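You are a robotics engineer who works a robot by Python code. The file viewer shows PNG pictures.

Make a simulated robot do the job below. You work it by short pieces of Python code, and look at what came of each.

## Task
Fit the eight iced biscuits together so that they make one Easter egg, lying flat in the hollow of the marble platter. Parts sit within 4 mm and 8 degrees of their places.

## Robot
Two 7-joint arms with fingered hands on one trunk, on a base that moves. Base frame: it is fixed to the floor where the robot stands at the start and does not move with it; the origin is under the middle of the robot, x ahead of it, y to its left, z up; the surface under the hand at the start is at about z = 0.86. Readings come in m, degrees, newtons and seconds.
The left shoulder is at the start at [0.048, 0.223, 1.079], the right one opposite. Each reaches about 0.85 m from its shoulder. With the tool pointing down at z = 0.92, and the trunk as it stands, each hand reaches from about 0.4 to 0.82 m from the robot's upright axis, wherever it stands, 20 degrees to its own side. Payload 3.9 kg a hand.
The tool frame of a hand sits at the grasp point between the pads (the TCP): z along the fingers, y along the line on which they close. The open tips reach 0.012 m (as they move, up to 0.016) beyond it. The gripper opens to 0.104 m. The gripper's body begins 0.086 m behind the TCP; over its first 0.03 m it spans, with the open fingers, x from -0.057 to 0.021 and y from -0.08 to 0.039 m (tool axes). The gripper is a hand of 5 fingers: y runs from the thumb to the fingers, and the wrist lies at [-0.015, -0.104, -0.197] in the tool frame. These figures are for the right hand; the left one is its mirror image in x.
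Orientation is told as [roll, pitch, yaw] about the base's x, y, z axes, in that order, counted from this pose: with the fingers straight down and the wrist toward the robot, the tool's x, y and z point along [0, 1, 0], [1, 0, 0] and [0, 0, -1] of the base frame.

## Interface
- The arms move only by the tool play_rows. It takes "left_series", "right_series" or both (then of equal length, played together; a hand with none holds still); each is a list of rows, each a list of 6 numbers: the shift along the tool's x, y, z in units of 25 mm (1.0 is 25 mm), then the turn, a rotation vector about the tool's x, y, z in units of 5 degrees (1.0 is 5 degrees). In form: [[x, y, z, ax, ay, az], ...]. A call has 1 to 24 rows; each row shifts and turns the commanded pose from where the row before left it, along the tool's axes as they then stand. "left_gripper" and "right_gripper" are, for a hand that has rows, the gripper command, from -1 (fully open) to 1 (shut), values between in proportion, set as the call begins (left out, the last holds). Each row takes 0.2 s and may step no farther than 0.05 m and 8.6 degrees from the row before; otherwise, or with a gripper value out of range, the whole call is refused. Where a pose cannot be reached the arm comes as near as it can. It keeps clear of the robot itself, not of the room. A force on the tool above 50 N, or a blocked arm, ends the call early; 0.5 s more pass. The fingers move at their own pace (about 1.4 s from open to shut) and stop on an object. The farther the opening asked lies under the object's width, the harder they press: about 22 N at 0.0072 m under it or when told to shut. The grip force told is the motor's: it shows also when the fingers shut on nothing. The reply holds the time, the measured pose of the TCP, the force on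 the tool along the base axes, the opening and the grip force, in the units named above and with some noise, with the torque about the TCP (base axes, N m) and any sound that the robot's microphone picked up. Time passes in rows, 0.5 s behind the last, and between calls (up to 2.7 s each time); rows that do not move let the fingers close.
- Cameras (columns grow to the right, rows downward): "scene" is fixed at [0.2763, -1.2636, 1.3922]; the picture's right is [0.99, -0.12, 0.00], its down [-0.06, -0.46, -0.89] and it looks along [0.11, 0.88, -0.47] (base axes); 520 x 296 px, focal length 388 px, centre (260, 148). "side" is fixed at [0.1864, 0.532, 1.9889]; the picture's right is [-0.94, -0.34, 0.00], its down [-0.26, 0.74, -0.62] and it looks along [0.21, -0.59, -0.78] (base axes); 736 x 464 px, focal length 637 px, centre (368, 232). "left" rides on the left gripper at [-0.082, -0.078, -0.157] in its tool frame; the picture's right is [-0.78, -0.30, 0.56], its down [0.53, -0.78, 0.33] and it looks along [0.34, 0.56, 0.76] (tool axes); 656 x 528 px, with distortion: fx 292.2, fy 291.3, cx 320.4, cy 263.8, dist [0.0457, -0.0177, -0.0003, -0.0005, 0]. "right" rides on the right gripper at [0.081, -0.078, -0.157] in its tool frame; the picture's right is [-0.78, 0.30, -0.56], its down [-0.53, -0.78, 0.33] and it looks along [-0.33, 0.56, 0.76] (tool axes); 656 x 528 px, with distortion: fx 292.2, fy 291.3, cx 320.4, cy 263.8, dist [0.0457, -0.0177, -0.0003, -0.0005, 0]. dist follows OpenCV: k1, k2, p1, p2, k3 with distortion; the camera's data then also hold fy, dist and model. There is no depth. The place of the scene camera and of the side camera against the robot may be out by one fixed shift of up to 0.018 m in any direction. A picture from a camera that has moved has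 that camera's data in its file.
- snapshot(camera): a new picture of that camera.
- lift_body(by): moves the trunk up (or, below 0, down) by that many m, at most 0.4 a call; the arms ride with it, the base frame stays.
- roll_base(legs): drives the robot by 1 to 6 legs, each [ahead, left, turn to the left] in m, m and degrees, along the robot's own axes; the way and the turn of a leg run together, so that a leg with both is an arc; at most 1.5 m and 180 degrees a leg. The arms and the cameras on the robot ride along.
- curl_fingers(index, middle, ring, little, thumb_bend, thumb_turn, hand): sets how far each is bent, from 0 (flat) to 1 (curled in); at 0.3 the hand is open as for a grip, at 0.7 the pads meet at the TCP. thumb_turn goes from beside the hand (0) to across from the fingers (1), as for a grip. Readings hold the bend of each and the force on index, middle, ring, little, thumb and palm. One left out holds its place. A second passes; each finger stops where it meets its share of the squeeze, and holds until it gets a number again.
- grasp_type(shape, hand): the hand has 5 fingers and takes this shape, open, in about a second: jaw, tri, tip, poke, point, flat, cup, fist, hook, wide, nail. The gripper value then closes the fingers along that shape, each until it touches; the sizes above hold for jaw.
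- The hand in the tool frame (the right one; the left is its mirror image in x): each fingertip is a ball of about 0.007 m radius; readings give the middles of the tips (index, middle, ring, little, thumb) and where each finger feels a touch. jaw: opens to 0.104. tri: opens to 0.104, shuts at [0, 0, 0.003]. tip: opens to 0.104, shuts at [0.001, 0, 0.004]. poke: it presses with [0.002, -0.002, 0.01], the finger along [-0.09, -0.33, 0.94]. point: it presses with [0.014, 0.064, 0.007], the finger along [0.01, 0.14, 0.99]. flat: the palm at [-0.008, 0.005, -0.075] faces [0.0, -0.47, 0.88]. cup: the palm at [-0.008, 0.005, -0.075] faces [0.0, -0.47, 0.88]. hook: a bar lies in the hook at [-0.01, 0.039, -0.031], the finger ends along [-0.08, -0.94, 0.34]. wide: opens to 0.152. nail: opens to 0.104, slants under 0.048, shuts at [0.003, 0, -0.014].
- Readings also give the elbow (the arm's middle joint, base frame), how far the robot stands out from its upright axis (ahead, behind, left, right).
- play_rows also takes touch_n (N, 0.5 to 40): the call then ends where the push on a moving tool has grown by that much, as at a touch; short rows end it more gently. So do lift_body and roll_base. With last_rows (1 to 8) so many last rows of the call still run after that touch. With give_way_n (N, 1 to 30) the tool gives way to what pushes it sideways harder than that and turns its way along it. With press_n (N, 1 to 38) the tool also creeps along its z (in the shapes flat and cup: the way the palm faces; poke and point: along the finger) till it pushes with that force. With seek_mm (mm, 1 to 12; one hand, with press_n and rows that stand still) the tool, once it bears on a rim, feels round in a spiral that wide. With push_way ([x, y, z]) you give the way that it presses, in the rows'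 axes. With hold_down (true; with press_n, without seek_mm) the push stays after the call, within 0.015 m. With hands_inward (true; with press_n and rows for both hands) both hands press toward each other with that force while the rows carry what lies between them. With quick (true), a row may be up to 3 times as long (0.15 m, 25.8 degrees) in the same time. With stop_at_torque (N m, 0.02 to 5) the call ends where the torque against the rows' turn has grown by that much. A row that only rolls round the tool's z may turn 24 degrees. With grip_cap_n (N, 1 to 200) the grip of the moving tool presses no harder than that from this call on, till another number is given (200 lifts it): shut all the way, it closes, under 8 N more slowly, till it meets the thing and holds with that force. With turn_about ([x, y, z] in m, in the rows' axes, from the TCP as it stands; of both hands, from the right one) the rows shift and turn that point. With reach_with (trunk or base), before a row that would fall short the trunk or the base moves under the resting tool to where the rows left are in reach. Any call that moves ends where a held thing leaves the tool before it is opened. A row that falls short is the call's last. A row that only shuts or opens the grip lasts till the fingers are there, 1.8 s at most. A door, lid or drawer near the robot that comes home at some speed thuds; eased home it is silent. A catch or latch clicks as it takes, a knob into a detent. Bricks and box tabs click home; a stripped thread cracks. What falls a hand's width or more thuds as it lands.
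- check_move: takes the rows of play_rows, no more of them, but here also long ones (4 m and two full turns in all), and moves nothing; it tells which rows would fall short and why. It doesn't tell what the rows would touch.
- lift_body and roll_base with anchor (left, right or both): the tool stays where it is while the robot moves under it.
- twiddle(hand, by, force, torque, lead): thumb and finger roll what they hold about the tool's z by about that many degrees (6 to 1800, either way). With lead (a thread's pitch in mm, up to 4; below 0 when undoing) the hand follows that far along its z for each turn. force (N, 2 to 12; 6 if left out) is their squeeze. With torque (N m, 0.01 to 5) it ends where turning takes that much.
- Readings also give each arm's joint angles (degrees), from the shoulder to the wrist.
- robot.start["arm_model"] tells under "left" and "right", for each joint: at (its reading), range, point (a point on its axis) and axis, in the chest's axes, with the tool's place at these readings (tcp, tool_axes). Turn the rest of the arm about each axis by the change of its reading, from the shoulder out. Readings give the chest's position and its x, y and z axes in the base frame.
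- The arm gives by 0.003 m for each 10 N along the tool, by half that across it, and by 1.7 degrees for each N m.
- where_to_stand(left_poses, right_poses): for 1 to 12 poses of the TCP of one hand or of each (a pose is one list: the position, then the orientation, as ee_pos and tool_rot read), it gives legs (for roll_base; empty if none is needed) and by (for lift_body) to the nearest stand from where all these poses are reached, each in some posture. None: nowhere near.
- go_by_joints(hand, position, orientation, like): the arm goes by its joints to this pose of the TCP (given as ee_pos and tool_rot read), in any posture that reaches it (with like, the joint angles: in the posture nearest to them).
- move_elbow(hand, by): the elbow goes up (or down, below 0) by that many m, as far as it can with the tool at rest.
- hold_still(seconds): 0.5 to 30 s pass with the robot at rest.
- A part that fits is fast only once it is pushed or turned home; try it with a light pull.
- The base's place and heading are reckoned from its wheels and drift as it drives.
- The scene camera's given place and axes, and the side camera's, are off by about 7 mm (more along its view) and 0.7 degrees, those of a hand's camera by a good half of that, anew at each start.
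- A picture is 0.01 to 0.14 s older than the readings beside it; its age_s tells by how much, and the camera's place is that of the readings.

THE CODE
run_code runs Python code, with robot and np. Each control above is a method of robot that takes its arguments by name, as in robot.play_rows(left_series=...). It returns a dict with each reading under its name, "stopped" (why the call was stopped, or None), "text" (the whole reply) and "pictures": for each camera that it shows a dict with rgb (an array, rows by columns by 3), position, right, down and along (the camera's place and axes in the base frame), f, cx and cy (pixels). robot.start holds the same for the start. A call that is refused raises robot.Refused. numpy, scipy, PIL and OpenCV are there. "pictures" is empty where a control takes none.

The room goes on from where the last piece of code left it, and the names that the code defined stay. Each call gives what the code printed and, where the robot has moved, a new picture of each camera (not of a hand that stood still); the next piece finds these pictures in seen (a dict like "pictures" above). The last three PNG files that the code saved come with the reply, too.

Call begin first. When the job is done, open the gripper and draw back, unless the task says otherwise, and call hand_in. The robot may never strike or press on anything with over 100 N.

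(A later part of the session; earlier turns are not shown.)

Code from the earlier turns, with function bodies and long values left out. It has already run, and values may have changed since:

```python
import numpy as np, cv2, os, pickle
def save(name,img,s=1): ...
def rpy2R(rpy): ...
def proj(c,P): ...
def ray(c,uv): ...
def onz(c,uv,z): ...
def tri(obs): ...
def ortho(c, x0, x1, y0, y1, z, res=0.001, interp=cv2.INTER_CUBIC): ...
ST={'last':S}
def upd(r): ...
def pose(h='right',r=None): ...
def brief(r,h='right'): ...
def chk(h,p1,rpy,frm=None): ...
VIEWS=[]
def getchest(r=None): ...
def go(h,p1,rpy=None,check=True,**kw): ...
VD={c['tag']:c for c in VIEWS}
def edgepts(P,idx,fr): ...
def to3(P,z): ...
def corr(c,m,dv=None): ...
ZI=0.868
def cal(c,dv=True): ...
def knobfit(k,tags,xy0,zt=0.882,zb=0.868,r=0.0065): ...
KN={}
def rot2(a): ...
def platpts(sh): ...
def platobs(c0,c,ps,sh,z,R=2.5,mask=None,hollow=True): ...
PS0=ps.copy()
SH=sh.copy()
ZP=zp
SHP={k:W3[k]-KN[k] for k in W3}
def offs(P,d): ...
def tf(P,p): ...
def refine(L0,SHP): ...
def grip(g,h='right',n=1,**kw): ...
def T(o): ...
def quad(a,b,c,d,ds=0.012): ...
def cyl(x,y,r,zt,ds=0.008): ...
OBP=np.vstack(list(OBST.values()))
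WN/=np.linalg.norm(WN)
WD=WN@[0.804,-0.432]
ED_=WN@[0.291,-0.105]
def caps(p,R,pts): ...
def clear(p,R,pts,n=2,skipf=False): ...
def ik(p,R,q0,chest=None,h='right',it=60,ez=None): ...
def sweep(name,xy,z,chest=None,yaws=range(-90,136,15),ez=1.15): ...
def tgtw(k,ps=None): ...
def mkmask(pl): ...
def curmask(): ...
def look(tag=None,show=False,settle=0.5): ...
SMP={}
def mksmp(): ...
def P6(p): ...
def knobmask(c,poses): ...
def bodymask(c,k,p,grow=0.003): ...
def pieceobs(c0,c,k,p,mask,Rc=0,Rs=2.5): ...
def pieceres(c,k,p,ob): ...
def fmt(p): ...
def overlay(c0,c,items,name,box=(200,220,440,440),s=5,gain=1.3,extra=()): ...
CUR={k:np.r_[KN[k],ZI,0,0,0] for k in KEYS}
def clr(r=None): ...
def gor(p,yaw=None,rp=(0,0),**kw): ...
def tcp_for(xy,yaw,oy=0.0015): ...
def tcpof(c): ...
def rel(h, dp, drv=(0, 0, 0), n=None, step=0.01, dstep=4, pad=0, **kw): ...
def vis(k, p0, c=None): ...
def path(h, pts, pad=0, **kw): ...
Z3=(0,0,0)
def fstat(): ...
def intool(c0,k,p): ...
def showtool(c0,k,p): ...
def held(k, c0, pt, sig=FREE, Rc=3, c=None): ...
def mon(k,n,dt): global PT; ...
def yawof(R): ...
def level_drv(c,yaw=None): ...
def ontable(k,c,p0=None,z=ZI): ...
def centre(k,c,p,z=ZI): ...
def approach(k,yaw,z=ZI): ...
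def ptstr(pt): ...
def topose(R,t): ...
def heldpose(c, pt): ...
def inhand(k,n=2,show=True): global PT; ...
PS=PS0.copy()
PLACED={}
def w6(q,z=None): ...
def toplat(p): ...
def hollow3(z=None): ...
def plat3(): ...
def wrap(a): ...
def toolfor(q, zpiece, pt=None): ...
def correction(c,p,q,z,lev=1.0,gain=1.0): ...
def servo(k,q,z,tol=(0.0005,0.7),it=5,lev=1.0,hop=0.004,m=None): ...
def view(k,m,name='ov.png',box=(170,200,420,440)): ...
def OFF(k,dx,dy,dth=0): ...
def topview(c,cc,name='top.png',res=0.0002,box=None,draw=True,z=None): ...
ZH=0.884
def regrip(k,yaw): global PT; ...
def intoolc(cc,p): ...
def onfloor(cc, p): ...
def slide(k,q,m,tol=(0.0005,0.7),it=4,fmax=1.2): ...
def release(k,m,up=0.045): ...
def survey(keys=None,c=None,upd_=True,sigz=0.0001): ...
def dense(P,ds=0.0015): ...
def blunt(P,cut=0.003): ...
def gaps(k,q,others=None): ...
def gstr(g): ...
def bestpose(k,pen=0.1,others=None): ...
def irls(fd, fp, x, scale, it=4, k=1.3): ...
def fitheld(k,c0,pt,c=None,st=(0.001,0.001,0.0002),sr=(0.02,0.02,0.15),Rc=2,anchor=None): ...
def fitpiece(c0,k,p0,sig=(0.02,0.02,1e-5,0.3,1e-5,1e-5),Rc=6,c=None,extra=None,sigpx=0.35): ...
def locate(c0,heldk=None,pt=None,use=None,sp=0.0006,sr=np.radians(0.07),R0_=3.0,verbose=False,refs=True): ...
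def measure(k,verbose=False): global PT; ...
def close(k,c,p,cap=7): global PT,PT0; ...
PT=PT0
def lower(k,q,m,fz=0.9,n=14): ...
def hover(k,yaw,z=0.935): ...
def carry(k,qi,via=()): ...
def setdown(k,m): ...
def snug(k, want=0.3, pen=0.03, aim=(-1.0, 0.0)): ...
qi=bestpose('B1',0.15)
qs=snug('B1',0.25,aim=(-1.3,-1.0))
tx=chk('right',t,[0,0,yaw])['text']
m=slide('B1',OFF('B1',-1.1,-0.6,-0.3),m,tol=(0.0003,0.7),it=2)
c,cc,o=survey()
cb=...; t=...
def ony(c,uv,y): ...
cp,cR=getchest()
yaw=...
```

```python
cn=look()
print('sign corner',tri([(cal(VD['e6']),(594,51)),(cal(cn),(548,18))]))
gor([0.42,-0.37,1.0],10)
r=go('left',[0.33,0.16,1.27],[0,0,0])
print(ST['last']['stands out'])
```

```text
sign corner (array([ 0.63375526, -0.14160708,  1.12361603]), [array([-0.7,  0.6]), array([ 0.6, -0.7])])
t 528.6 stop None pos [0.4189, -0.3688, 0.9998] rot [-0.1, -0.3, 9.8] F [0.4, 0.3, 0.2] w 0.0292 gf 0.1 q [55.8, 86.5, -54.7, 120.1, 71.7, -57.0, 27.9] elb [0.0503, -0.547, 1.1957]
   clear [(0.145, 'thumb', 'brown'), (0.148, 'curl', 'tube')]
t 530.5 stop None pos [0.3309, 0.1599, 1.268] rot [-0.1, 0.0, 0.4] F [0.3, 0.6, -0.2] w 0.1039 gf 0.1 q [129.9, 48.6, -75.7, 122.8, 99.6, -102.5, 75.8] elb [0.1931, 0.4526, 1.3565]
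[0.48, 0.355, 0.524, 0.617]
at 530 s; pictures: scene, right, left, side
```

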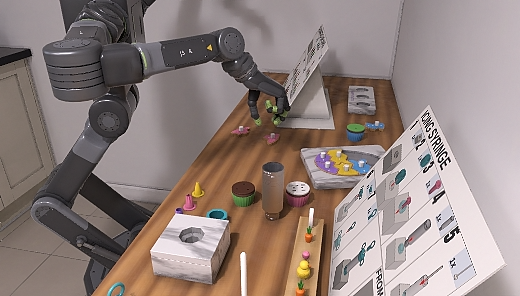

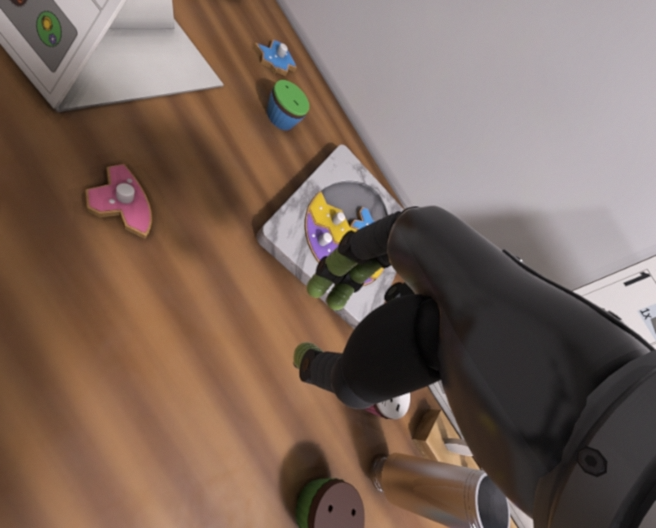

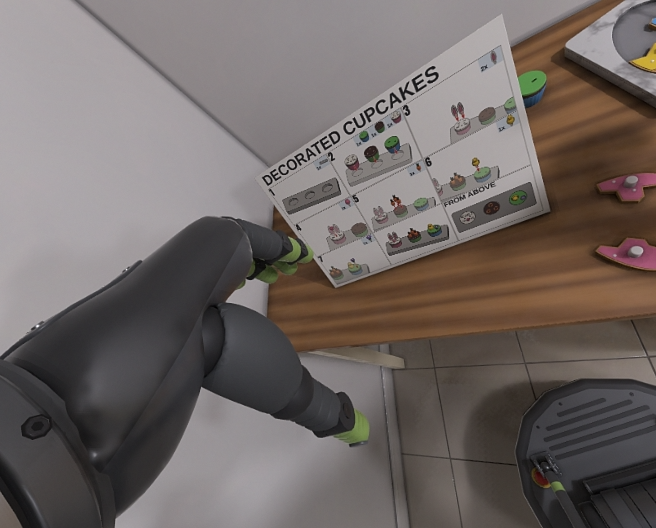

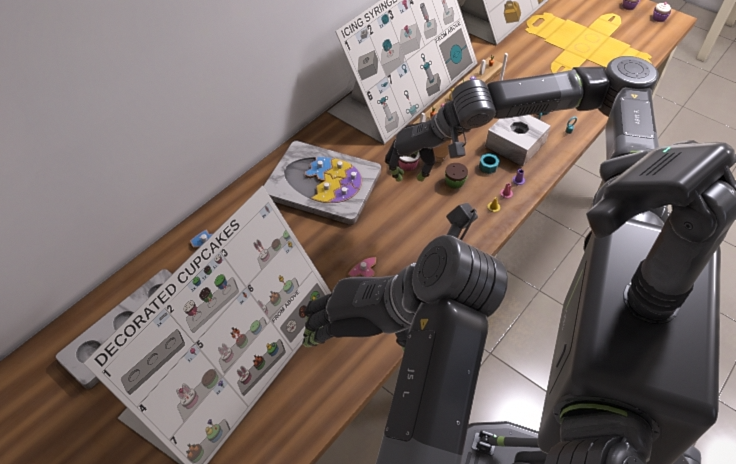

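```python
r=upd(robot.roll_base(legs=[[0.17,0,0]],touch_n=8)); print(r['stopped'],r['robot x, y, heading'],r['chest position']); brief(r); print(clr())
def relocate(cs,verbose=True):
    # one shift and turn of the whole room against the base frame, from the platter and the pieces in it
    global PS
    for it in range(3):
        data=[]
        for c0 in cs:
            c=cal(c0); mask=c0['mask']|knobmask(c,[w6(q) for q in PLACED.values()]); mp=mask.copy()
            for k,q in PLACED.items(): mp|=bodymask(c,k,w6(q))
            obs=platobs(c0,c,PS,SH,ZP,R=[6,3,2][it],mask=mp)
            pob={k:pieceobs(c0,c,k,w6(q),mask,[5,0,0][it],2.5) for k,q in PLACED.items()}
            data.append((c,obs,{k:v for k,v in pob.items() if v is not None}))
        E,N,O,ON=platpts(SH); sg=np.r_[0.02,0.02,0.05,0.003,np.tile([np.radians(0.05)]*3+[0.0005]*3,len(cs))]
        def fd(x):
            ps=PS+x[:3]; out=[]
            for i,(c,obs,pob) in enumerate(data):
                c=corr(c,np.zeros(6),x[4+6*i:10+6*i])
                out+=[((proj(c,to3(tf((O if kind else E)[idx],ps),ZP+x[3]))-e)*n).sum(1)/0.4 for kind,idx,e,n in obs]
                out+=[pieceres(c,k,np.r_[tf(PLACED[k][None,:2],ps)[0],ZH+x[3],PLACED[k][2]+ps[2],0,0],ob)/0.4 for k,ob in pob.items()]
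            return np.concatenate(out)
        x,sd,r=irls(fd,lambda x:x/sg,np.zeros(len(sg)),sg*0.1); PS=PS+x[:3]
    print('PS shift mm',((PS-PS0)[:2]*1e3).round(2),'deg %.3f'%np.degrees(PS[2]-PS0[2]),'dz %.2f'%(x[3]*1e3),'med %.2f'%(np.median(abs(r))*0.4),len(r))
cs=[]
for p_,y_ in [([0.63,-0.45,0.99],0),([0.66,-0.46,0.965],-10),([0.68,-0.44,0.98],10)]:
    gor(p_,y_); cs.append(look())
relocate(cs); c,cc,o=survey(c=cs[1]); topview(c,cc)
```

```text
None [0.1722, -0.0028, 0.0] [0.1466, -0.0018, 1.2059]
t 534.4 stop None pos [0.5905, -0.3701, 0.9999] rot [-0.1, -0.3, 9.9] F [-0.7, -0.3, -0.7] w 0.0292 gf 0.0 q [55.6, 86.3, -54.9, 120.0, 71.4, -56.8, 27.9] elb [0.2266, -0.5495, 1.1925]
[(0.154, 'knuck', 'wall'), (0.165, 'fing', 'green')]
t 536.3 stop None pos [0.6305, -0.4504, 0.9895] rot [0.0, 0.0, 0.0] F [-0.8, -0.7, 0.0] w 0.0292 gf 0.0 q [54.9, 84.1, -54.2, 105.1, 72.4, -56.1, 24.1] elb [0.2334, -0.5503, 1.1841]
   clear [(0.092, 'knuck', 'wall'), (0.101, 'fing', 'wall')]
t 537.8 stop None pos [0.6602, -0.4597, 0.9651] rot [0.0, 0.1, -10.0] F [-0.3, 0.2, 0.1] w 0.0292 gf 0.0 q [54.6, 77.5, -54.9, 99.9, 62.0, -59.1, 35.6] elb [0.2654, -0.5409, 1.1666]
   clear [(0.066, 'knuck', 'wall'), (0.069, 'fing', 'wall')]
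t 539.4 stop None pos [0.6804, -0.44, 0.9802] rot [0.4, -0.1, 10.1] F [0.3, 0.3, -0.1] w 0.0292 gf 0.1 q [57.2, 73.6, -52.8, 92.4, 77.6, -57.8, 6.4] elb [0.2854, -0.5341, 1.1572]
   clear [(0.045, 'knuck', 'wall'), (0.059, 'curl', 'wall')]
PS shift mm [ 3.34 -0.32] deg 0.100 dz -0.17 med 0.11 2246
  locate dv [-0.04  0.03 -0.03] [-0.03 -0.52 -0.03] n [10, 76] {} med 0.07 sd [0.3  0.27 0.14]
  V2 dx -0.50 dy 0.51 dth 0.01 z 884.0 n 115 med 0.15 sd [0.03 0.03 0.1  0.05] 
  V1 dx -0.86 dy -0.04 dth -0.32 z 884.0 n 119 med 0.14 sd [0.03 0.04 0.1  0.07] 
  Y1 dx -0.66 dy 0.59 dth -0.32 z 884.0 n 162 med 0.10 sd [0.02 0.02 0.09 0.04] 
  Y2 dx -1.48 dy -0.26 dth 0.49 z 884.0 n 119 med 0.10 sd [0.04 0.05 0.1  0.08] 
  B1 dx -1.25 dy 0.15 dth -0.29 z 884.0 n 141 med 0.07 sd [0.04 0.04 0.1  0.07]
at 540 s; pictures: scene, right, left, side, top.png
```

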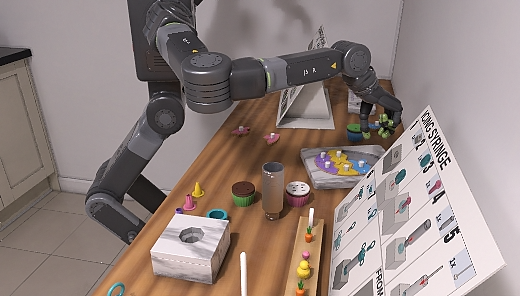

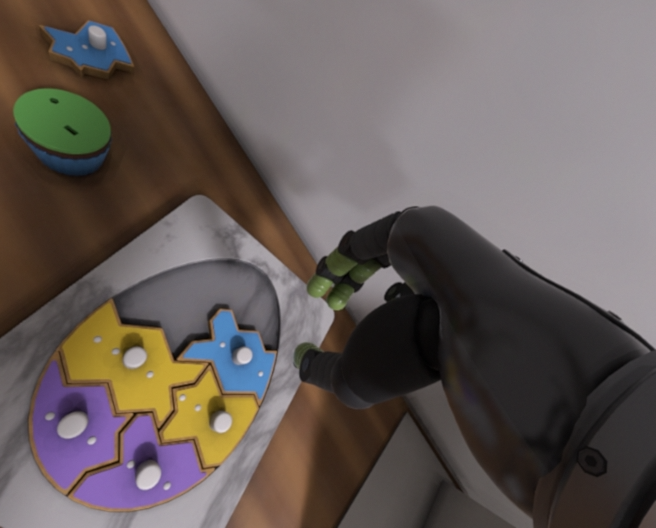

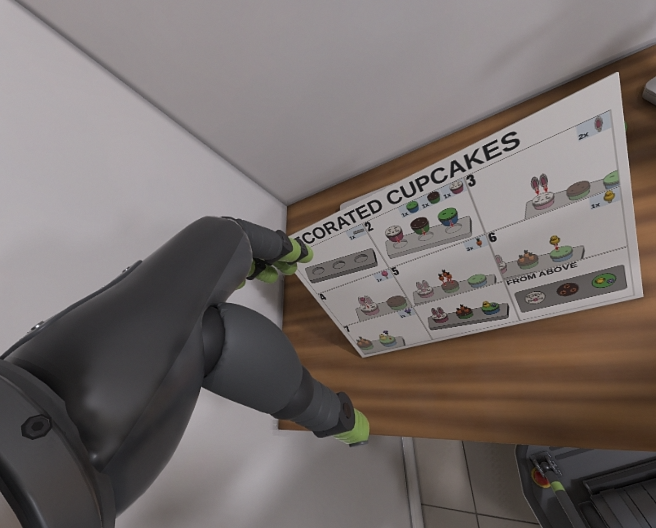

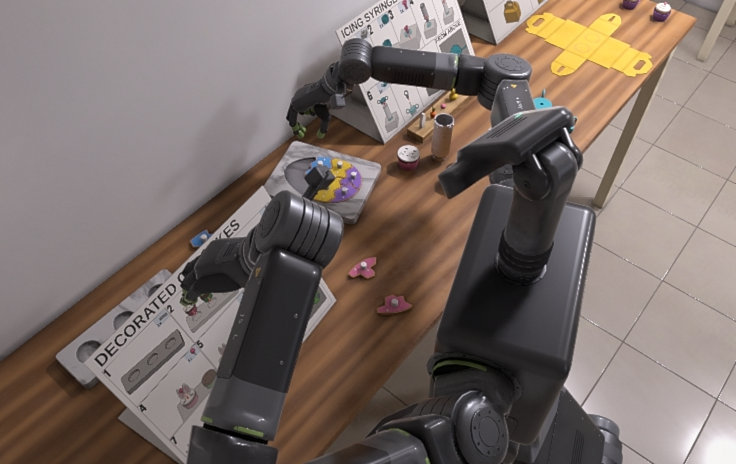

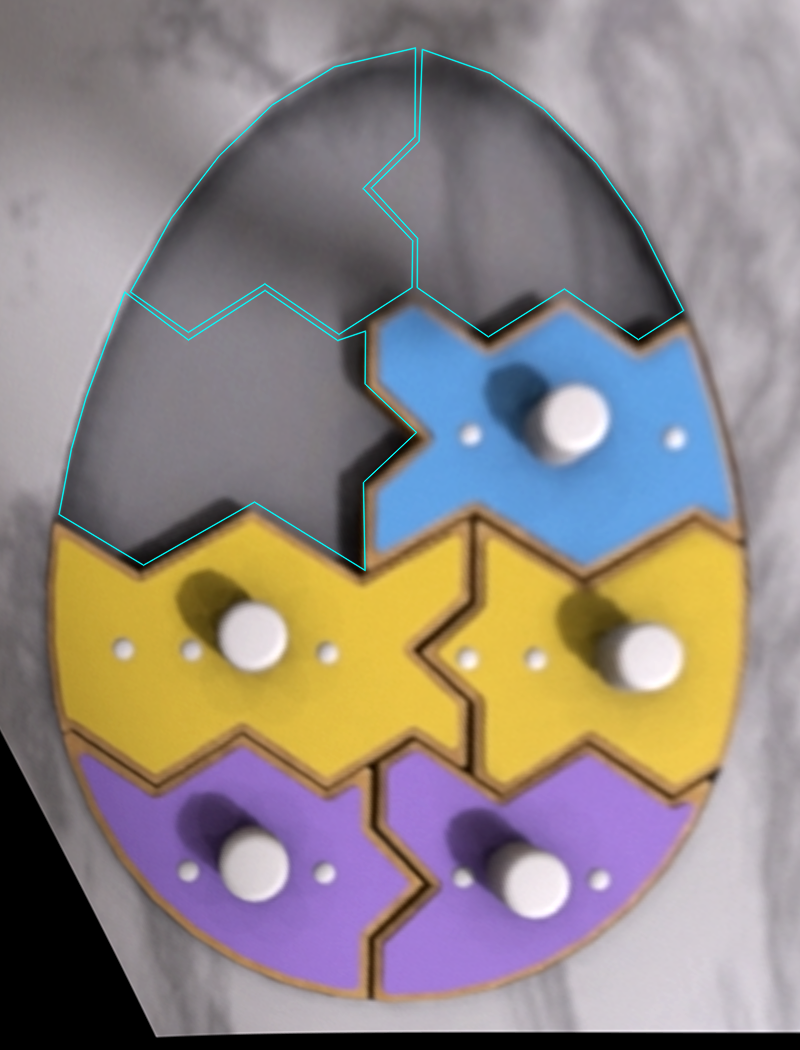

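```python
def shiftroom(psa,psb):
    global OBP,WD,ED_
    f=lambda P:(P-psa[:2])@rot2(psb[2]-psa[2]).T+psb[:2]
    OBP=np.c_[f(OBP[:,:2]),OBP[:,2]]; WD+=WN@(psb[:2]-psa[:2]); ED_+=WN@(psb[:2]-psa[:2])
    for k in CUR: CUR[k]=np.r_[f(CUR[k][None,:2])[0],CUR[k][2],CUR[k][3]+psb[2]-psa[2],0,0]
shiftroom(PS0,PS); print(fmt(CUR['B2']))
def simpath(wps):
    p0,Ra=pose(); y0=yawof(Ra); q=ST['last']['right_joint angles']
    for p1,y1 in wps:
        p1=np.array(p1); worst={}
        for s in np.linspace(0,1,9)[1:]:
            p=p0+(p1-p0)*s; R=rpy2R([0,0,y0+(y1-y0)*s]); q,err,pts=ik(p,R,q)
            for d,a,b in clear(p,R,pts,10): worst[(a,b)]=min(worst.get((a,b),9),d)
        print(p1,y1,'err %.4f'%err,q.round(),sorted([(v,)+k for k,v in worst.items()])[:5]); p0,y0=p1,y1
tb=tcp_for(CUR['B2'][:2],28)
WP=[([0.72,-0.36,0.95],28),([0.765,-0.28,0.935],30),([0.792,-0.21,0.928],30),([tb[0],tb[1],0.925],28),([tb[0],tb[1],0.882],28)]
simpath(WP)
```

```text
[818.8 -150.0 868.0 mm, th 0.10, tilt 0.00 0.00]
[ 0.72 -0.36  0.95] 28 err 0.0000 [ 60.  60. -55.  84.  81. -59. -11.] [(0.035, 'knuck', 'wall'), (0.047, 'curl', 'wall'), (0.06, 'fing', 'wall'), (0.066, 'hand', 'wall'), (0.076, 'elbow', 'tube')]
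[ 0.765 -0.28   0.935] 30 err 0.0000 [ 63.  47. -58.  77.  74. -59.  -7.] [(0.021, 'knuck', 'wall'), (0.033, 'curl', 'wall'), (0.047, 'fing', 'wall'), (0.049, 'fing', 'green'), (0.049, 'thumb', 'green')]
[ 0.792 -0.21   0.928] 30 err 0.0000 [ 66.  37. -61.  72.  68. -59.  -1.] [(0.02, 'knuck', 'wall'), (0.026, 'thumb', 'green'), (0.032, 'curl', 'wall'), (0.035, 'cam', 'cupsign'), (0.046, 'fing', 'wall')]
[ 0.81749474 -0.15073457  0.925     ] 28 err 0.0000 [ 69.  27. -63.  65.  63. -59.   4.] [(0.017, 'knuck', 'wall'), (0.028, 'thumb', 'green'), (0.029, 'curl', 'wall'), (0.033, 'cam', 'cupsign'), (0.042, 'fing', 'wall')]
[ 0.81749474 -0.15073457  0.882     ] 28 err 0.0000 [ 65.  26. -64.  62.  62. -54.   3.] [(0.017, 'knuck', 'wall'), (0.029, 'curl', 'wall'), (0.042, 'fing', 'wall'), (0.044, 'cam', 'cupsign'), (0.046, 'thumb', 'green')]
at 540 s; pictures: none, as the robot has not moved
```

```python
B2V=[]
for p_,y_ in WP[:4]:
    r=gor(p_,y_,step=0.012,touch_n=5)
    if r is None or r['stopped']: break
    B2V.append(look())
c=B2V[-1]; p,inf=fitpiece(c,'B2',CUR['B2']); print(fmt(p),inf['n'],inf['med'],inf['bias'])
overlay(c,cal(c),[('B2',p,(0,255,0),0)],'ov.png',gain=1.5)
```

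```text
t 544.4 stop None pos [0.7198, -0.3601, 0.9513] rot [0.0, 0.1, 27.7] F [-0.6, 0.5, -0.5] w 0.0292 gf 0.0 q [60.5, 60.9, -56.1, 85.3, 80.9, -58.6, -9.7] elb [0.341, -0.4996, 1.128]
   clear [(0.035, 'knuck', 'wall'), (0.048, 'curl', 'wall')]
t 549.9 stop None pos [0.7651, -0.2797, 0.9351] rot [-0.4, 0.1, 30.2] F [0.4, 0.1, 0.9] w 0.0292 gf 0.2 q [63.7, 47.5, -58.6, 78.4, 73.4, -59.4, -6.3] elb [0.3997, -0.4548, 1.1082]
   clear [(0.021, 'knuck', 'wall'), (0.033, 'curl', 'wall')]
t 553.9 stop None pos [0.7922, -0.2117, 0.9264] rot [0.0, 0.0, 30.3] F [0.2, -0.2, 0.1] w 0.0292 gf 0.1 q [66.5, 37.7, -61.8, 73.3, 68.3, -58.7, -0.6] elb [0.4359, -0.4091, 1.1028]
   clear [(0.019, 'knuck', 'wall'), (0.026, 'thumb', 'green')]
t 557.6 stop None pos [0.8174, -0.1496, 0.9244] rot [0.0, 0.1, 27.8] F [-0.2, 0.3, 0.6] w 0.0292 gf 0.0 q [68.9, 27.6, -63.5, 66.1, 62.3, -58.9, 5.5] elb [0.4679, -0.3596, 1.1023]
   clear [(0.017, 'knuck', 'wall'), (0.029, 'curl', 'wall')]
[818.9 -150.5 868.0 mm, th 0.17, tilt -0.00 -0.00] 96 0.18970223895787083 -0.08774389290396928
at 558 s; pictures: scene, right, side, ov.png
```

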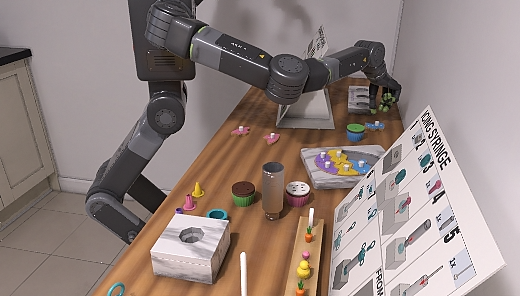

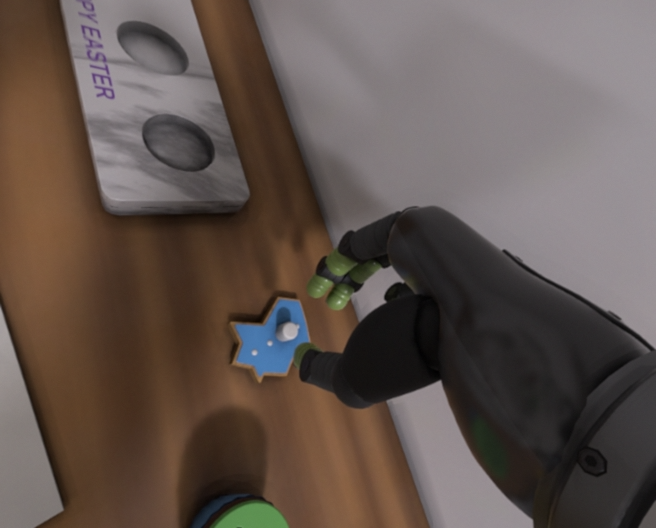

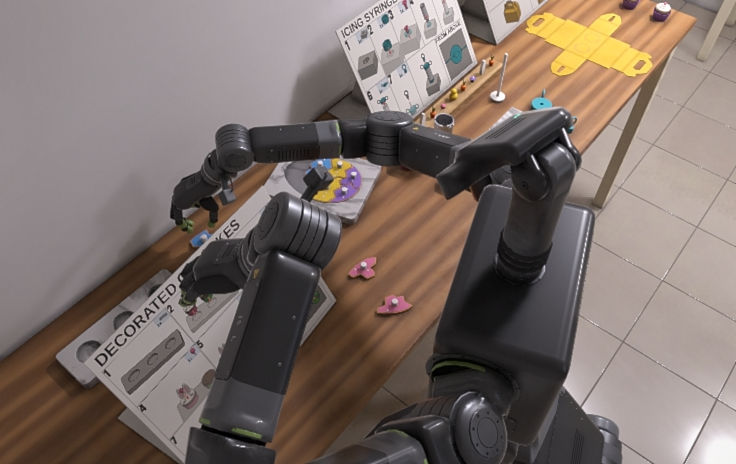

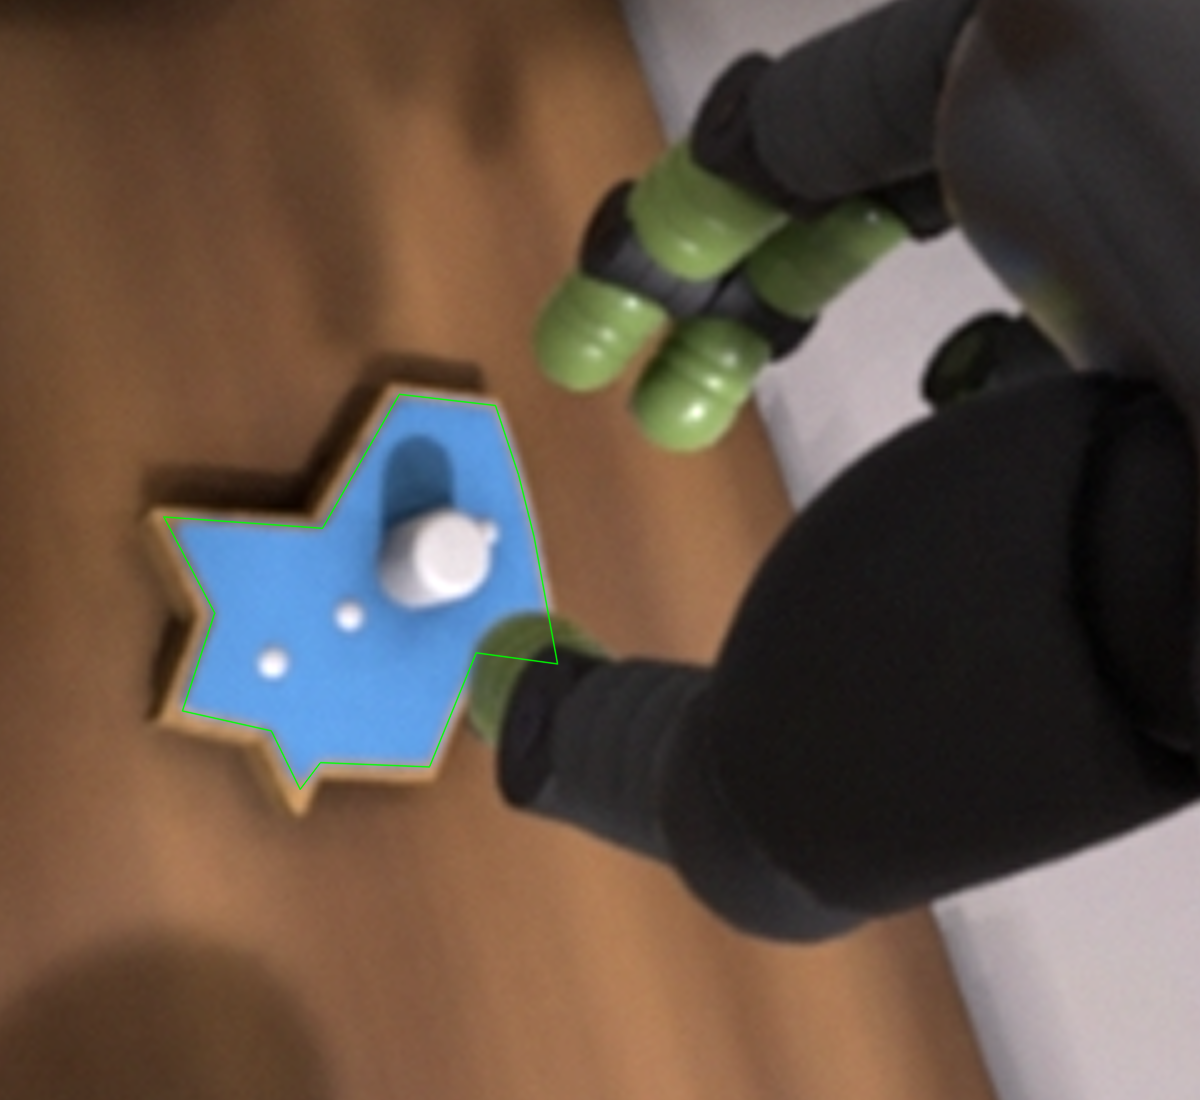

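```python
c,p=approach('B2',28); c,p=close('B2',c,p)
rel('right',(0,0,0.008),n=3); c,p=inhand('B2')
ff=ST['last']['right_finger forces']
if min(ff[0],ff[1],ff[4])>0.8:
    p0=pose()[0]
    for p_,y_ in [([p0[0],p0[1],0.93],28),([0.792,-0.21,0.932],30),([0.765,-0.28,0.94],30),([0.70,-0.36,0.96],28)]:
        r=gor(p_,y_,step=0.012,touch_n=5)
        if r is None or r['stopped']: break
    c,p=inhand('B2',n=1)
```

```text
seen [818.9 -150.6 868.0 mm, th 0.16, tilt -0.00 -0.00] 96 0.19
  in tool [-0.09  1.57 34.58] rpy [  0.05  -0.17 -27.5 ]
  in tool [ 0.13  0.47 13.81] rpy [  0.11   0.28 -27.58]
clear [(0.016, 'knuck', 'wall'), (0.028, 'curl', 'wall')]
  w 0.0292 gf 0.2 ff [0.1, 0.0, 0.1, 0.0, 0.0, 0.0] F [0.19, 0.13, 0.12] tips [[0.0077, 0.0217, 0.0039], [-0.0093, 0.0214, 0.0037], [0.0001, -0.0237, 0.0031]] touch None 
  w 0.0061 gf 5.0 ff [2.6, 2.9, 0.0, 0.0, 5.3, 0.1] F [-0.28, 0.09, -0.16] tips [[0.0095, 0.0071, 0.0037], [-0.0092, 0.0083, 0.0033], [-0.0001, -0.0119, 0.003]] touch [[0.0036, 0.0041, 0.0048], [-0.0059, 0.0054, 0.002], None, None, [-0.0011, -0.0056, 0.0027]] 
on table [819.9 -150.4 867.8 mm, th 0.26, tilt -0.00 0.00] 59 0.13
  pt [-0.93  0.68 14.08] [  0.11   0.29 -27.64]
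  held [-0.76  0.52 14.1 ] [ -0.57   1.32 -27.76] 59 0.11 [0.15 0.1  0.2  0.66 0.54 0.22] [2.6, 2.9, 0.1, 0.1, 5.4, 0.0]
  held [-0.77  0.54 14.1 ] [ -0.55   1.25 -27.73] 59 0.13 [0.15 0.1  0.2  0.67 0.55 0.22] [2.6, 3.0, 0.0, 0.0, 5.4, 0.0]
  at [819.1 -149.7 875.1 mm, th 0.11, tilt -0.62 1.04]
t 570.7 stop None pos [0.8189, -0.1487, 0.9293] rot [-0.2, -0.2, 27.9] F [-0.4, -0.4, 0.1] w 0.006 gf 5.4 q [69.5, 27.9, -63.9, 66.5, 62.4, -58.8, 6.0] elb [0.4652, -0.3605, 1.1051]
   clear [(0.016, 'knuck', 'wall'), (0.028, 'curl', 'wall')]
t 573.8 stop None pos [0.7911, -0.2105, 0.9321] rot [0.6, 0.0, 29.9] F [-1.2, 0.0, -0.2] w 0.006 gf 5.3 q [66.4, 37.6, -60.8, 73.6, 68.1, -59.8, -0.3] elb [0.4363, -0.4109, 1.1001]
   clear [(0.02, 'knuck', 'wall'), (0.029, 'thumb', 'green')]
t 577.2 stop None pos [0.7657, -0.2816, 0.941] rot [-0.1, 0.1, 30.4] F [-0.4, 0.1, -0.2] w 0.006 gf 5.2 q [64.5, 47.8, -59.0, 78.3, 74.5, -59.5, -6.7] elb [0.3979, -0.4552, 1.1108]
   clear [(0.02, 'knuck', 'wall'), (0.031, 'curl', 'wall')]
t 582.1 stop None pos [0.699, -0.359, 0.9606] rot [-0.4, 0.1, 27.9] F [0.5, 0.4, -0.8] w 0.0056 gf 5.3 q [58.8, 64.4, -54.6, 90.8, 80.7, -59.2, -7.4] elb [0.3285, -0.5126, 1.1302]
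   clear [(0.056, 'knuck', 'wall'), (0.068, 'curl', 'wall')]
  held [-0.78  0.53 14.11] [ -0.65   1.22 -27.97] 58 0.18 [0.16 0.1  0.2  0.71 0.55 0.23] [2.8, 3.2, 0.1, 0.0, 5.4, 0.1]
  at [700.0 -359.7 946.6 mm, th -0.09, tilt -1.04 1.13]
at 583 s; pictures: scene, right, side, ov.png
```

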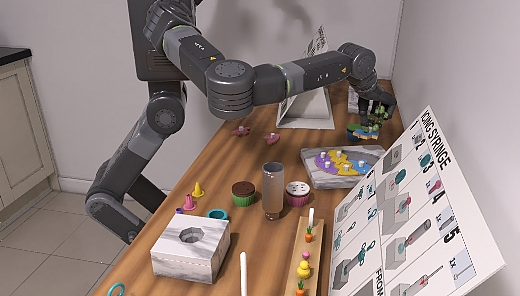

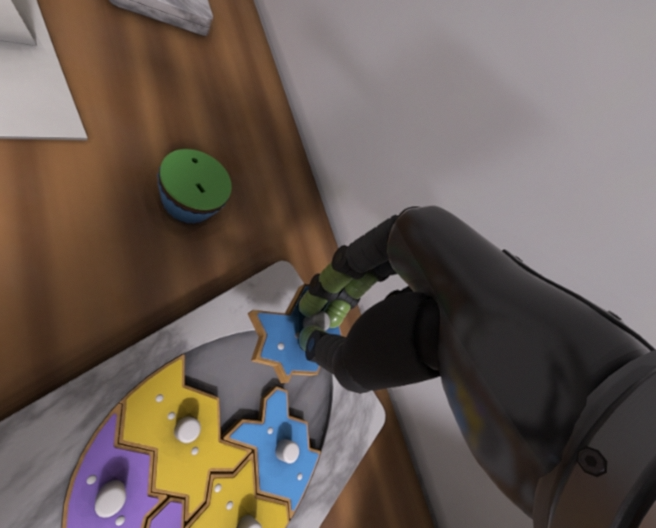

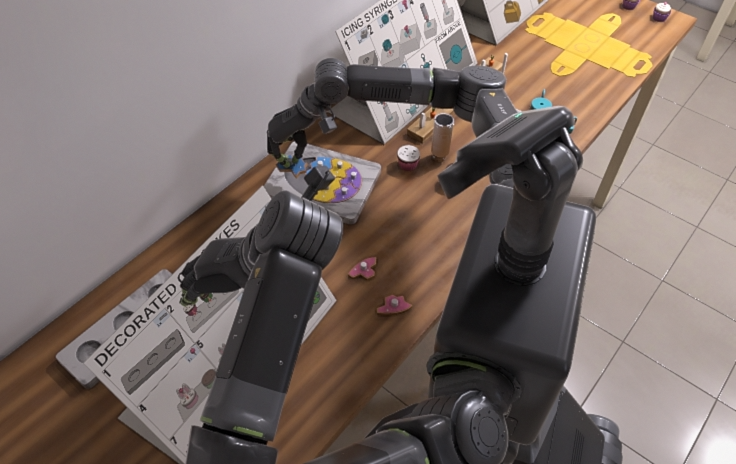

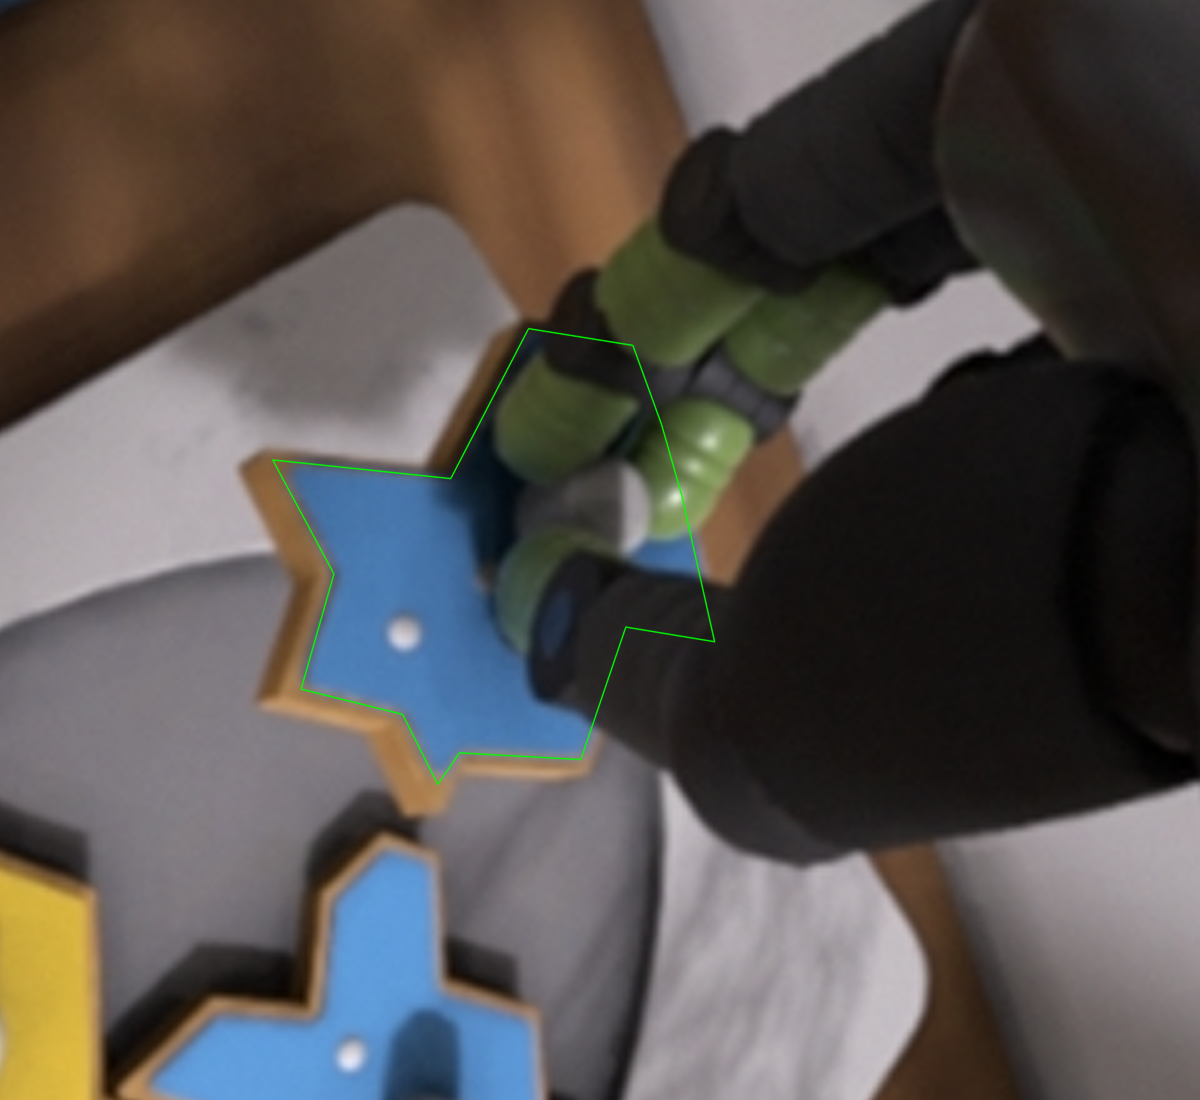

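```python
PSa=PS.copy()
r=upd(robot.roll_base(legs=[[-0.09,0,0]],touch_n=8)); print(r['stopped'],r['robot x, y, heading']); brief(r)
simpath([([0.50,-0.35,0.96],70),([0.44,-0.34,0.95],115),([0.44,-0.34,0.882],115)])
gor([0.50,-0.35,0.96],70,step=0.02); gor([0.44,-0.34,0.93],115,step=0.02)
def tabledown(k):
    global PT
    for i in range(6):
        c=look(); PT,inf=fitheld(k,c,PT); p=heldpose(cal(c),PT); F=ST['last']['right_mean force']; print('  ',fmt(p),F)
        rem=p[2]-ZI
        if rem<0.0009 or F[2]>0.6: break
        rel('right',(0,0,-(rem-0.004 if rem>0.008 else max(0.001,rem-0.0004))),level_drv(c) if rem>0.008 else Z3,step=0.005)
    grip(0.72); grip(0.55); fstat(); rel('right',(0,0,0.05),n=6); c=look()
    p[2]=ZI; p[4:]=0; CUR[k],inf=fitpiece(c,k,p); print('lies',fmt(CUR[k]),inf['n'],inf['med'])
tabledown('B2')
```

```text
None [0.0784, -0.0018, 0.1]
t 585.0 stop None pos [0.6045, -0.3601, 0.9608] rot [-0.4, 0.0, 27.9] F [-0.7, -0.2, -0.1] w 0.0056 gf 5.3 q [58.9, 64.4, -54.6, 90.8, 80.7, -59.2, -7.4] elb [0.236, -0.5123, 1.1314]
[ 0.5  -0.35  0.96] 70 err 0.0000 [ 52.  73. -51.  96. 110. -70. -56.] [(0.128, 'fore', 'tube'), (0.131, 'thumb', 'white'), (0.137, 'fing', 'green'), (0.144, 'elbow', 'tube'), (0.147, 'wrist', 'tube')]
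[ 0.44 -0.34  0.95] 115 err 0.0000 [ 54.  68. -52.  94. 114. -95. -91.] [(0.124, 'fore', 'tube'), (0.13, 'thumb', 'white'), (0.134, 'cam', 'tube'), (0.146, 'wrist', 'tube'), (0.151, 'elbow', 'tube')]
[ 0.44  -0.34   0.882] 115 err 0.0000 [ 48.  66. -55.  90. 110. -88. -97.] [(0.088, 'fore', 'tube'), (0.089, 'cam', 'tube'), (0.113, 'thumb', 'white'), (0.118, 'wrist', 'tube'), (0.123, 'hand', 'white')]
t 587.0 stop None pos [0.5036, -0.3481, 0.9586] rot [0.1, 0.0, 70.2] F [-0.3, 0.2, 0.0] w 0.0055 gf 5.7 q [51.1, 72.9, -49.4, 96.4, 109.0, -70.4, -55.4] elb [0.1881, -0.5335, 1.1466]
   clear [(0.131, 'fore', 'tube'), (0.133, 'thumb', 'white')]
t 589.0 stop None pos [0.4394, -0.3407, 0.9313] rot [0.1, -0.2, 114.9] F [-0.9, 0.2, -0.5] w 0.0055 gf 5.7 q [51.2, 68.0, -52.4, 94.4, 113.2, -92.8, -92.1] elb [0.208, -0.5234, 1.1303]
   clear [(0.115, 'fore', 'tube'), (0.119, 'cam', 'tube')]
   [439.7 -339.6 917.1 mm, th 86.42, tilt -0.90 -1.14] [-0.39, 0.4, 0.16]
   [438.7 -340.1 871.5 mm, th 86.33, tilt -0.57 -1.23] [0.08, -0.19, -0.19]
   [438.5 -340.1 868.6 mm, th 86.27, tilt -0.72 -1.24] [-0.26, 0.01, -0.47]
  w 0.0231 gf 0.0 ff [0.0, 0.0, 0.1, 0.0, 0.0, 0.1] F [-0.06, 0.03, 0.12] tips [[0.0087, 0.0192, 0.004], [-0.0078, 0.0198, 0.0041], [0.0006, -0.0195, 0.0039]] touch None 
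lies [439.1 -340.3 868.0 mm, th 90.46, tilt 0.00 -0.00] 104 0.2623697225621213
at 598 s; pictures: scene, right, left, side
```

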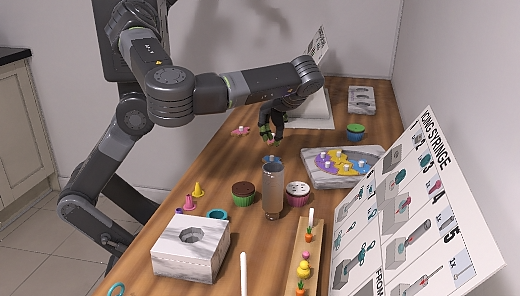

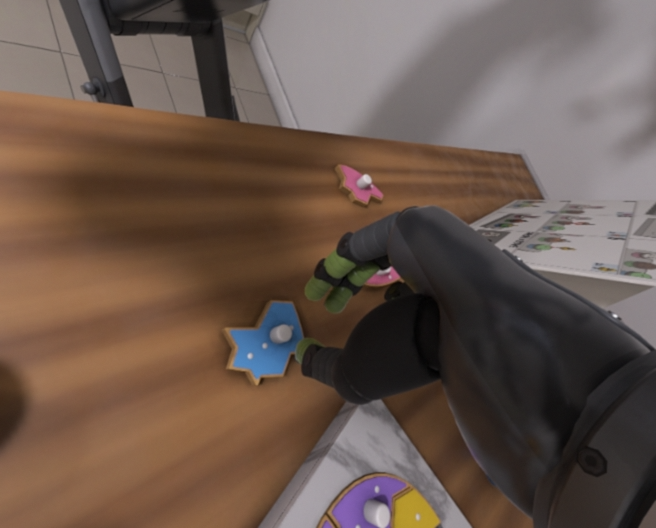

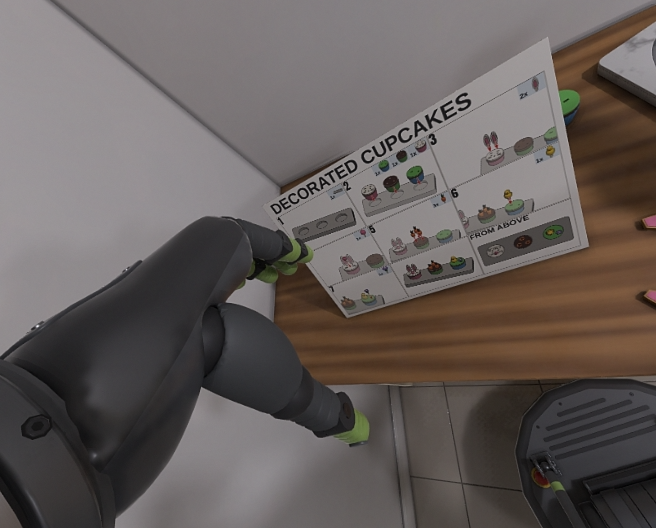

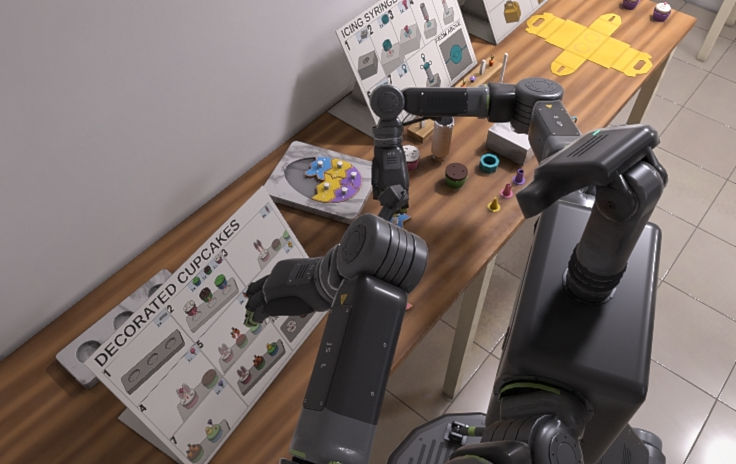

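```python
NV=[]
for yaw in [95,65,35,5,-15]:
    R=rpy2R([0,0,yaw]); t=np.r_[CUR['B2'][:2],0]-R@np.array([0.042,-0.022,0]); r=gor([t[0],t[1],0.925],yaw)
    NV.append(look())
def refshape(k,views,poses,z):
    P=SHP[k].copy(); n=len(P)
    for it in range(2):
        mksmp(); data=[]
        for c0,p0 in zip(views,poses):
            c=cal(c0); p,inf=fitpiece(c0,k,p0,sig=(.02,.02,.0004,.3,1e-5,1e-5),Rc=4); data.append((c,p,inf['ob']))
        idx,fr=SMP[k][3:]
        def fd(x):
            Q=P+x[:2*n].reshape(-1,2); out=[]
            for i,(c,p,ob) in enumerate(data):
                d=x[2*n+4*i:2*n+4*i+4]; R,t=P6(p+np.r_[d,0,0]); X,_=edgepts(Q,idx[ob[0]],fr[ob[0]])
                out.append(((proj(c,to3(X,0)@R.T+t)-ob[1])*ob[2]).sum(1)/0.3)
            return np.concatenate(out)
        sg=np.r_[np.full(2*n,0.0008),np.tile([0.002,0.002,0.0004,0.02],len(data))]
        r0=fd(np.zeros(len(sg))); x,sd,r=irls(fd,lambda x:x/sg,np.zeros(len(sg)),sg)
        P=P+x[:2*n].reshape(-1,2); SHP[k]=P; print(k,'med px',(np.median(abs(r0))*0.3).round(3),'->',(np.median(abs(r))*0.3).round(3),'max move',(abs(x[:2*n]).max()*1e3).round(2))
    mksmp(); return data
SHP_OLD={k:v.copy() for k,v in SHP.items()}
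data=refshape('B2',NV,[CUR['B2']]*len(NV),ZI)
kk=[]
for c0,(c,p,ob) in zip(NV,data):
    p,inf=fitpiece(c0,'B2',np.r_[p[:2],ZI,p[3:]]); o=knobfit('B2',[c0['tag']],p[:2]); kk.append(rot2(-p[3])@(o[0,:2]-p[:2]))
print('knob offset',(np.array(kk)*1e3).round(2))
c0=NV[2]; p,inf=fitpiece(c0,'B2',CUR['B2']); res_=0.0001; hw=0.05; im=np.clip(ortho(cal(c0),p[0]-hw,p[0]+hw,p[1]-hw,p[1]+hw,ZI,res_)*1.2,0,255).astype(np.uint8).copy()
f=lambda P:np.round(((hw-(P@rot2(p[3]).T)[:,::-1])/res_-0.5)*16).astype(np.int32)
cv2.polylines(im,[f(SHP['B2'])],True,(0,255,0),1,cv2.LINE_AA,4); cv2.polylines(im,[f(offs(SHP['B2'],0.0015))],True,(0,255,255),1,cv2.LINE_AA,4); save('b2.png',im)
```

```text
t 599.1 stop None pos [0.4783, -0.3146, 0.9258] rot [-0.1, 0.2, 95.0] F [-0.5, -0.2, 0.1] w 0.0235 gf 0.2 q [51.7, 66.3, -52.8, 94.6, 110.4, -80.4, -74.5] elb [0.2193, -0.5188, 1.122]
   clear [(0.114, 'fore', 'tube'), (0.14, 'elbow', 'tube')]
t 601.2 stop None pos [0.4859, -0.3376, 0.925] rot [0.0, 0.1, 64.9] F [-0.4, 1.0, 0.7] w 0.0235 gf 0.0 q [45.4, 76.1, -51.3, 102.3, 106.5, -60.1, -50.4] elb [0.1692, -0.5378, 1.1472]
   clear [(0.117, 'fore', 'tube'), (0.123, 'wrist', 'tube')]
t 603.3 stop None pos [0.4819, -0.3634, 0.9255] rot [0.1, -0.3, 34.9] F [-0.2, -0.2, -0.1] w 0.0235 gf 0.1 q [40.9, 85.9, -53.1, 112.8, 89.3, -42.3, -12.2] elb [0.128, -0.55, 1.1826]
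   clear [(0.115, 'thumb', 'white'), (0.119, 'wrist', 'tube')]
t 605.3 stop None pos [0.4644, -0.3802, 0.9252] rot [-0.3, -0.1, 4.8] F [0.7, 0.1, -0.7] w 0.0235 gf 0.0 q [38.0, 91.1, -54.7, 124.3, 55.0, -44.8, 43.3] elb [0.1093, -0.5521, 1.2033]
   clear [(0.093, 'curl', 'white'), (0.109, 'knuck', 'white')]
t 607.1 stop None pos [0.4485, -0.3857, 0.9237] rot [0.2, 0.2, -15.1] F [0.2, -0.1, 0.1] w 0.0235 gf 0.0 q [37.4, 90.6, -54.9, 130.2, 42.4, -58.5, 71.0] elb [0.1137, -0.5496, 1.2042]
   clear [(0.082, 'curl', 'white'), (0.095, 'fing', 'white')]
B2 med px 0.22 -> 0.056 max move 0.91
B2 med px 0.072 -> 0.057 max move 0.36
knob offset [[-0.19 -0.27]
 [-0.13 -0.22]
 [-0.21 -0.13]
 [-0.36 -0.23]
 [-0.26 -0.36]]
at 608 s; pictures: scene, right, side, b2.png
```

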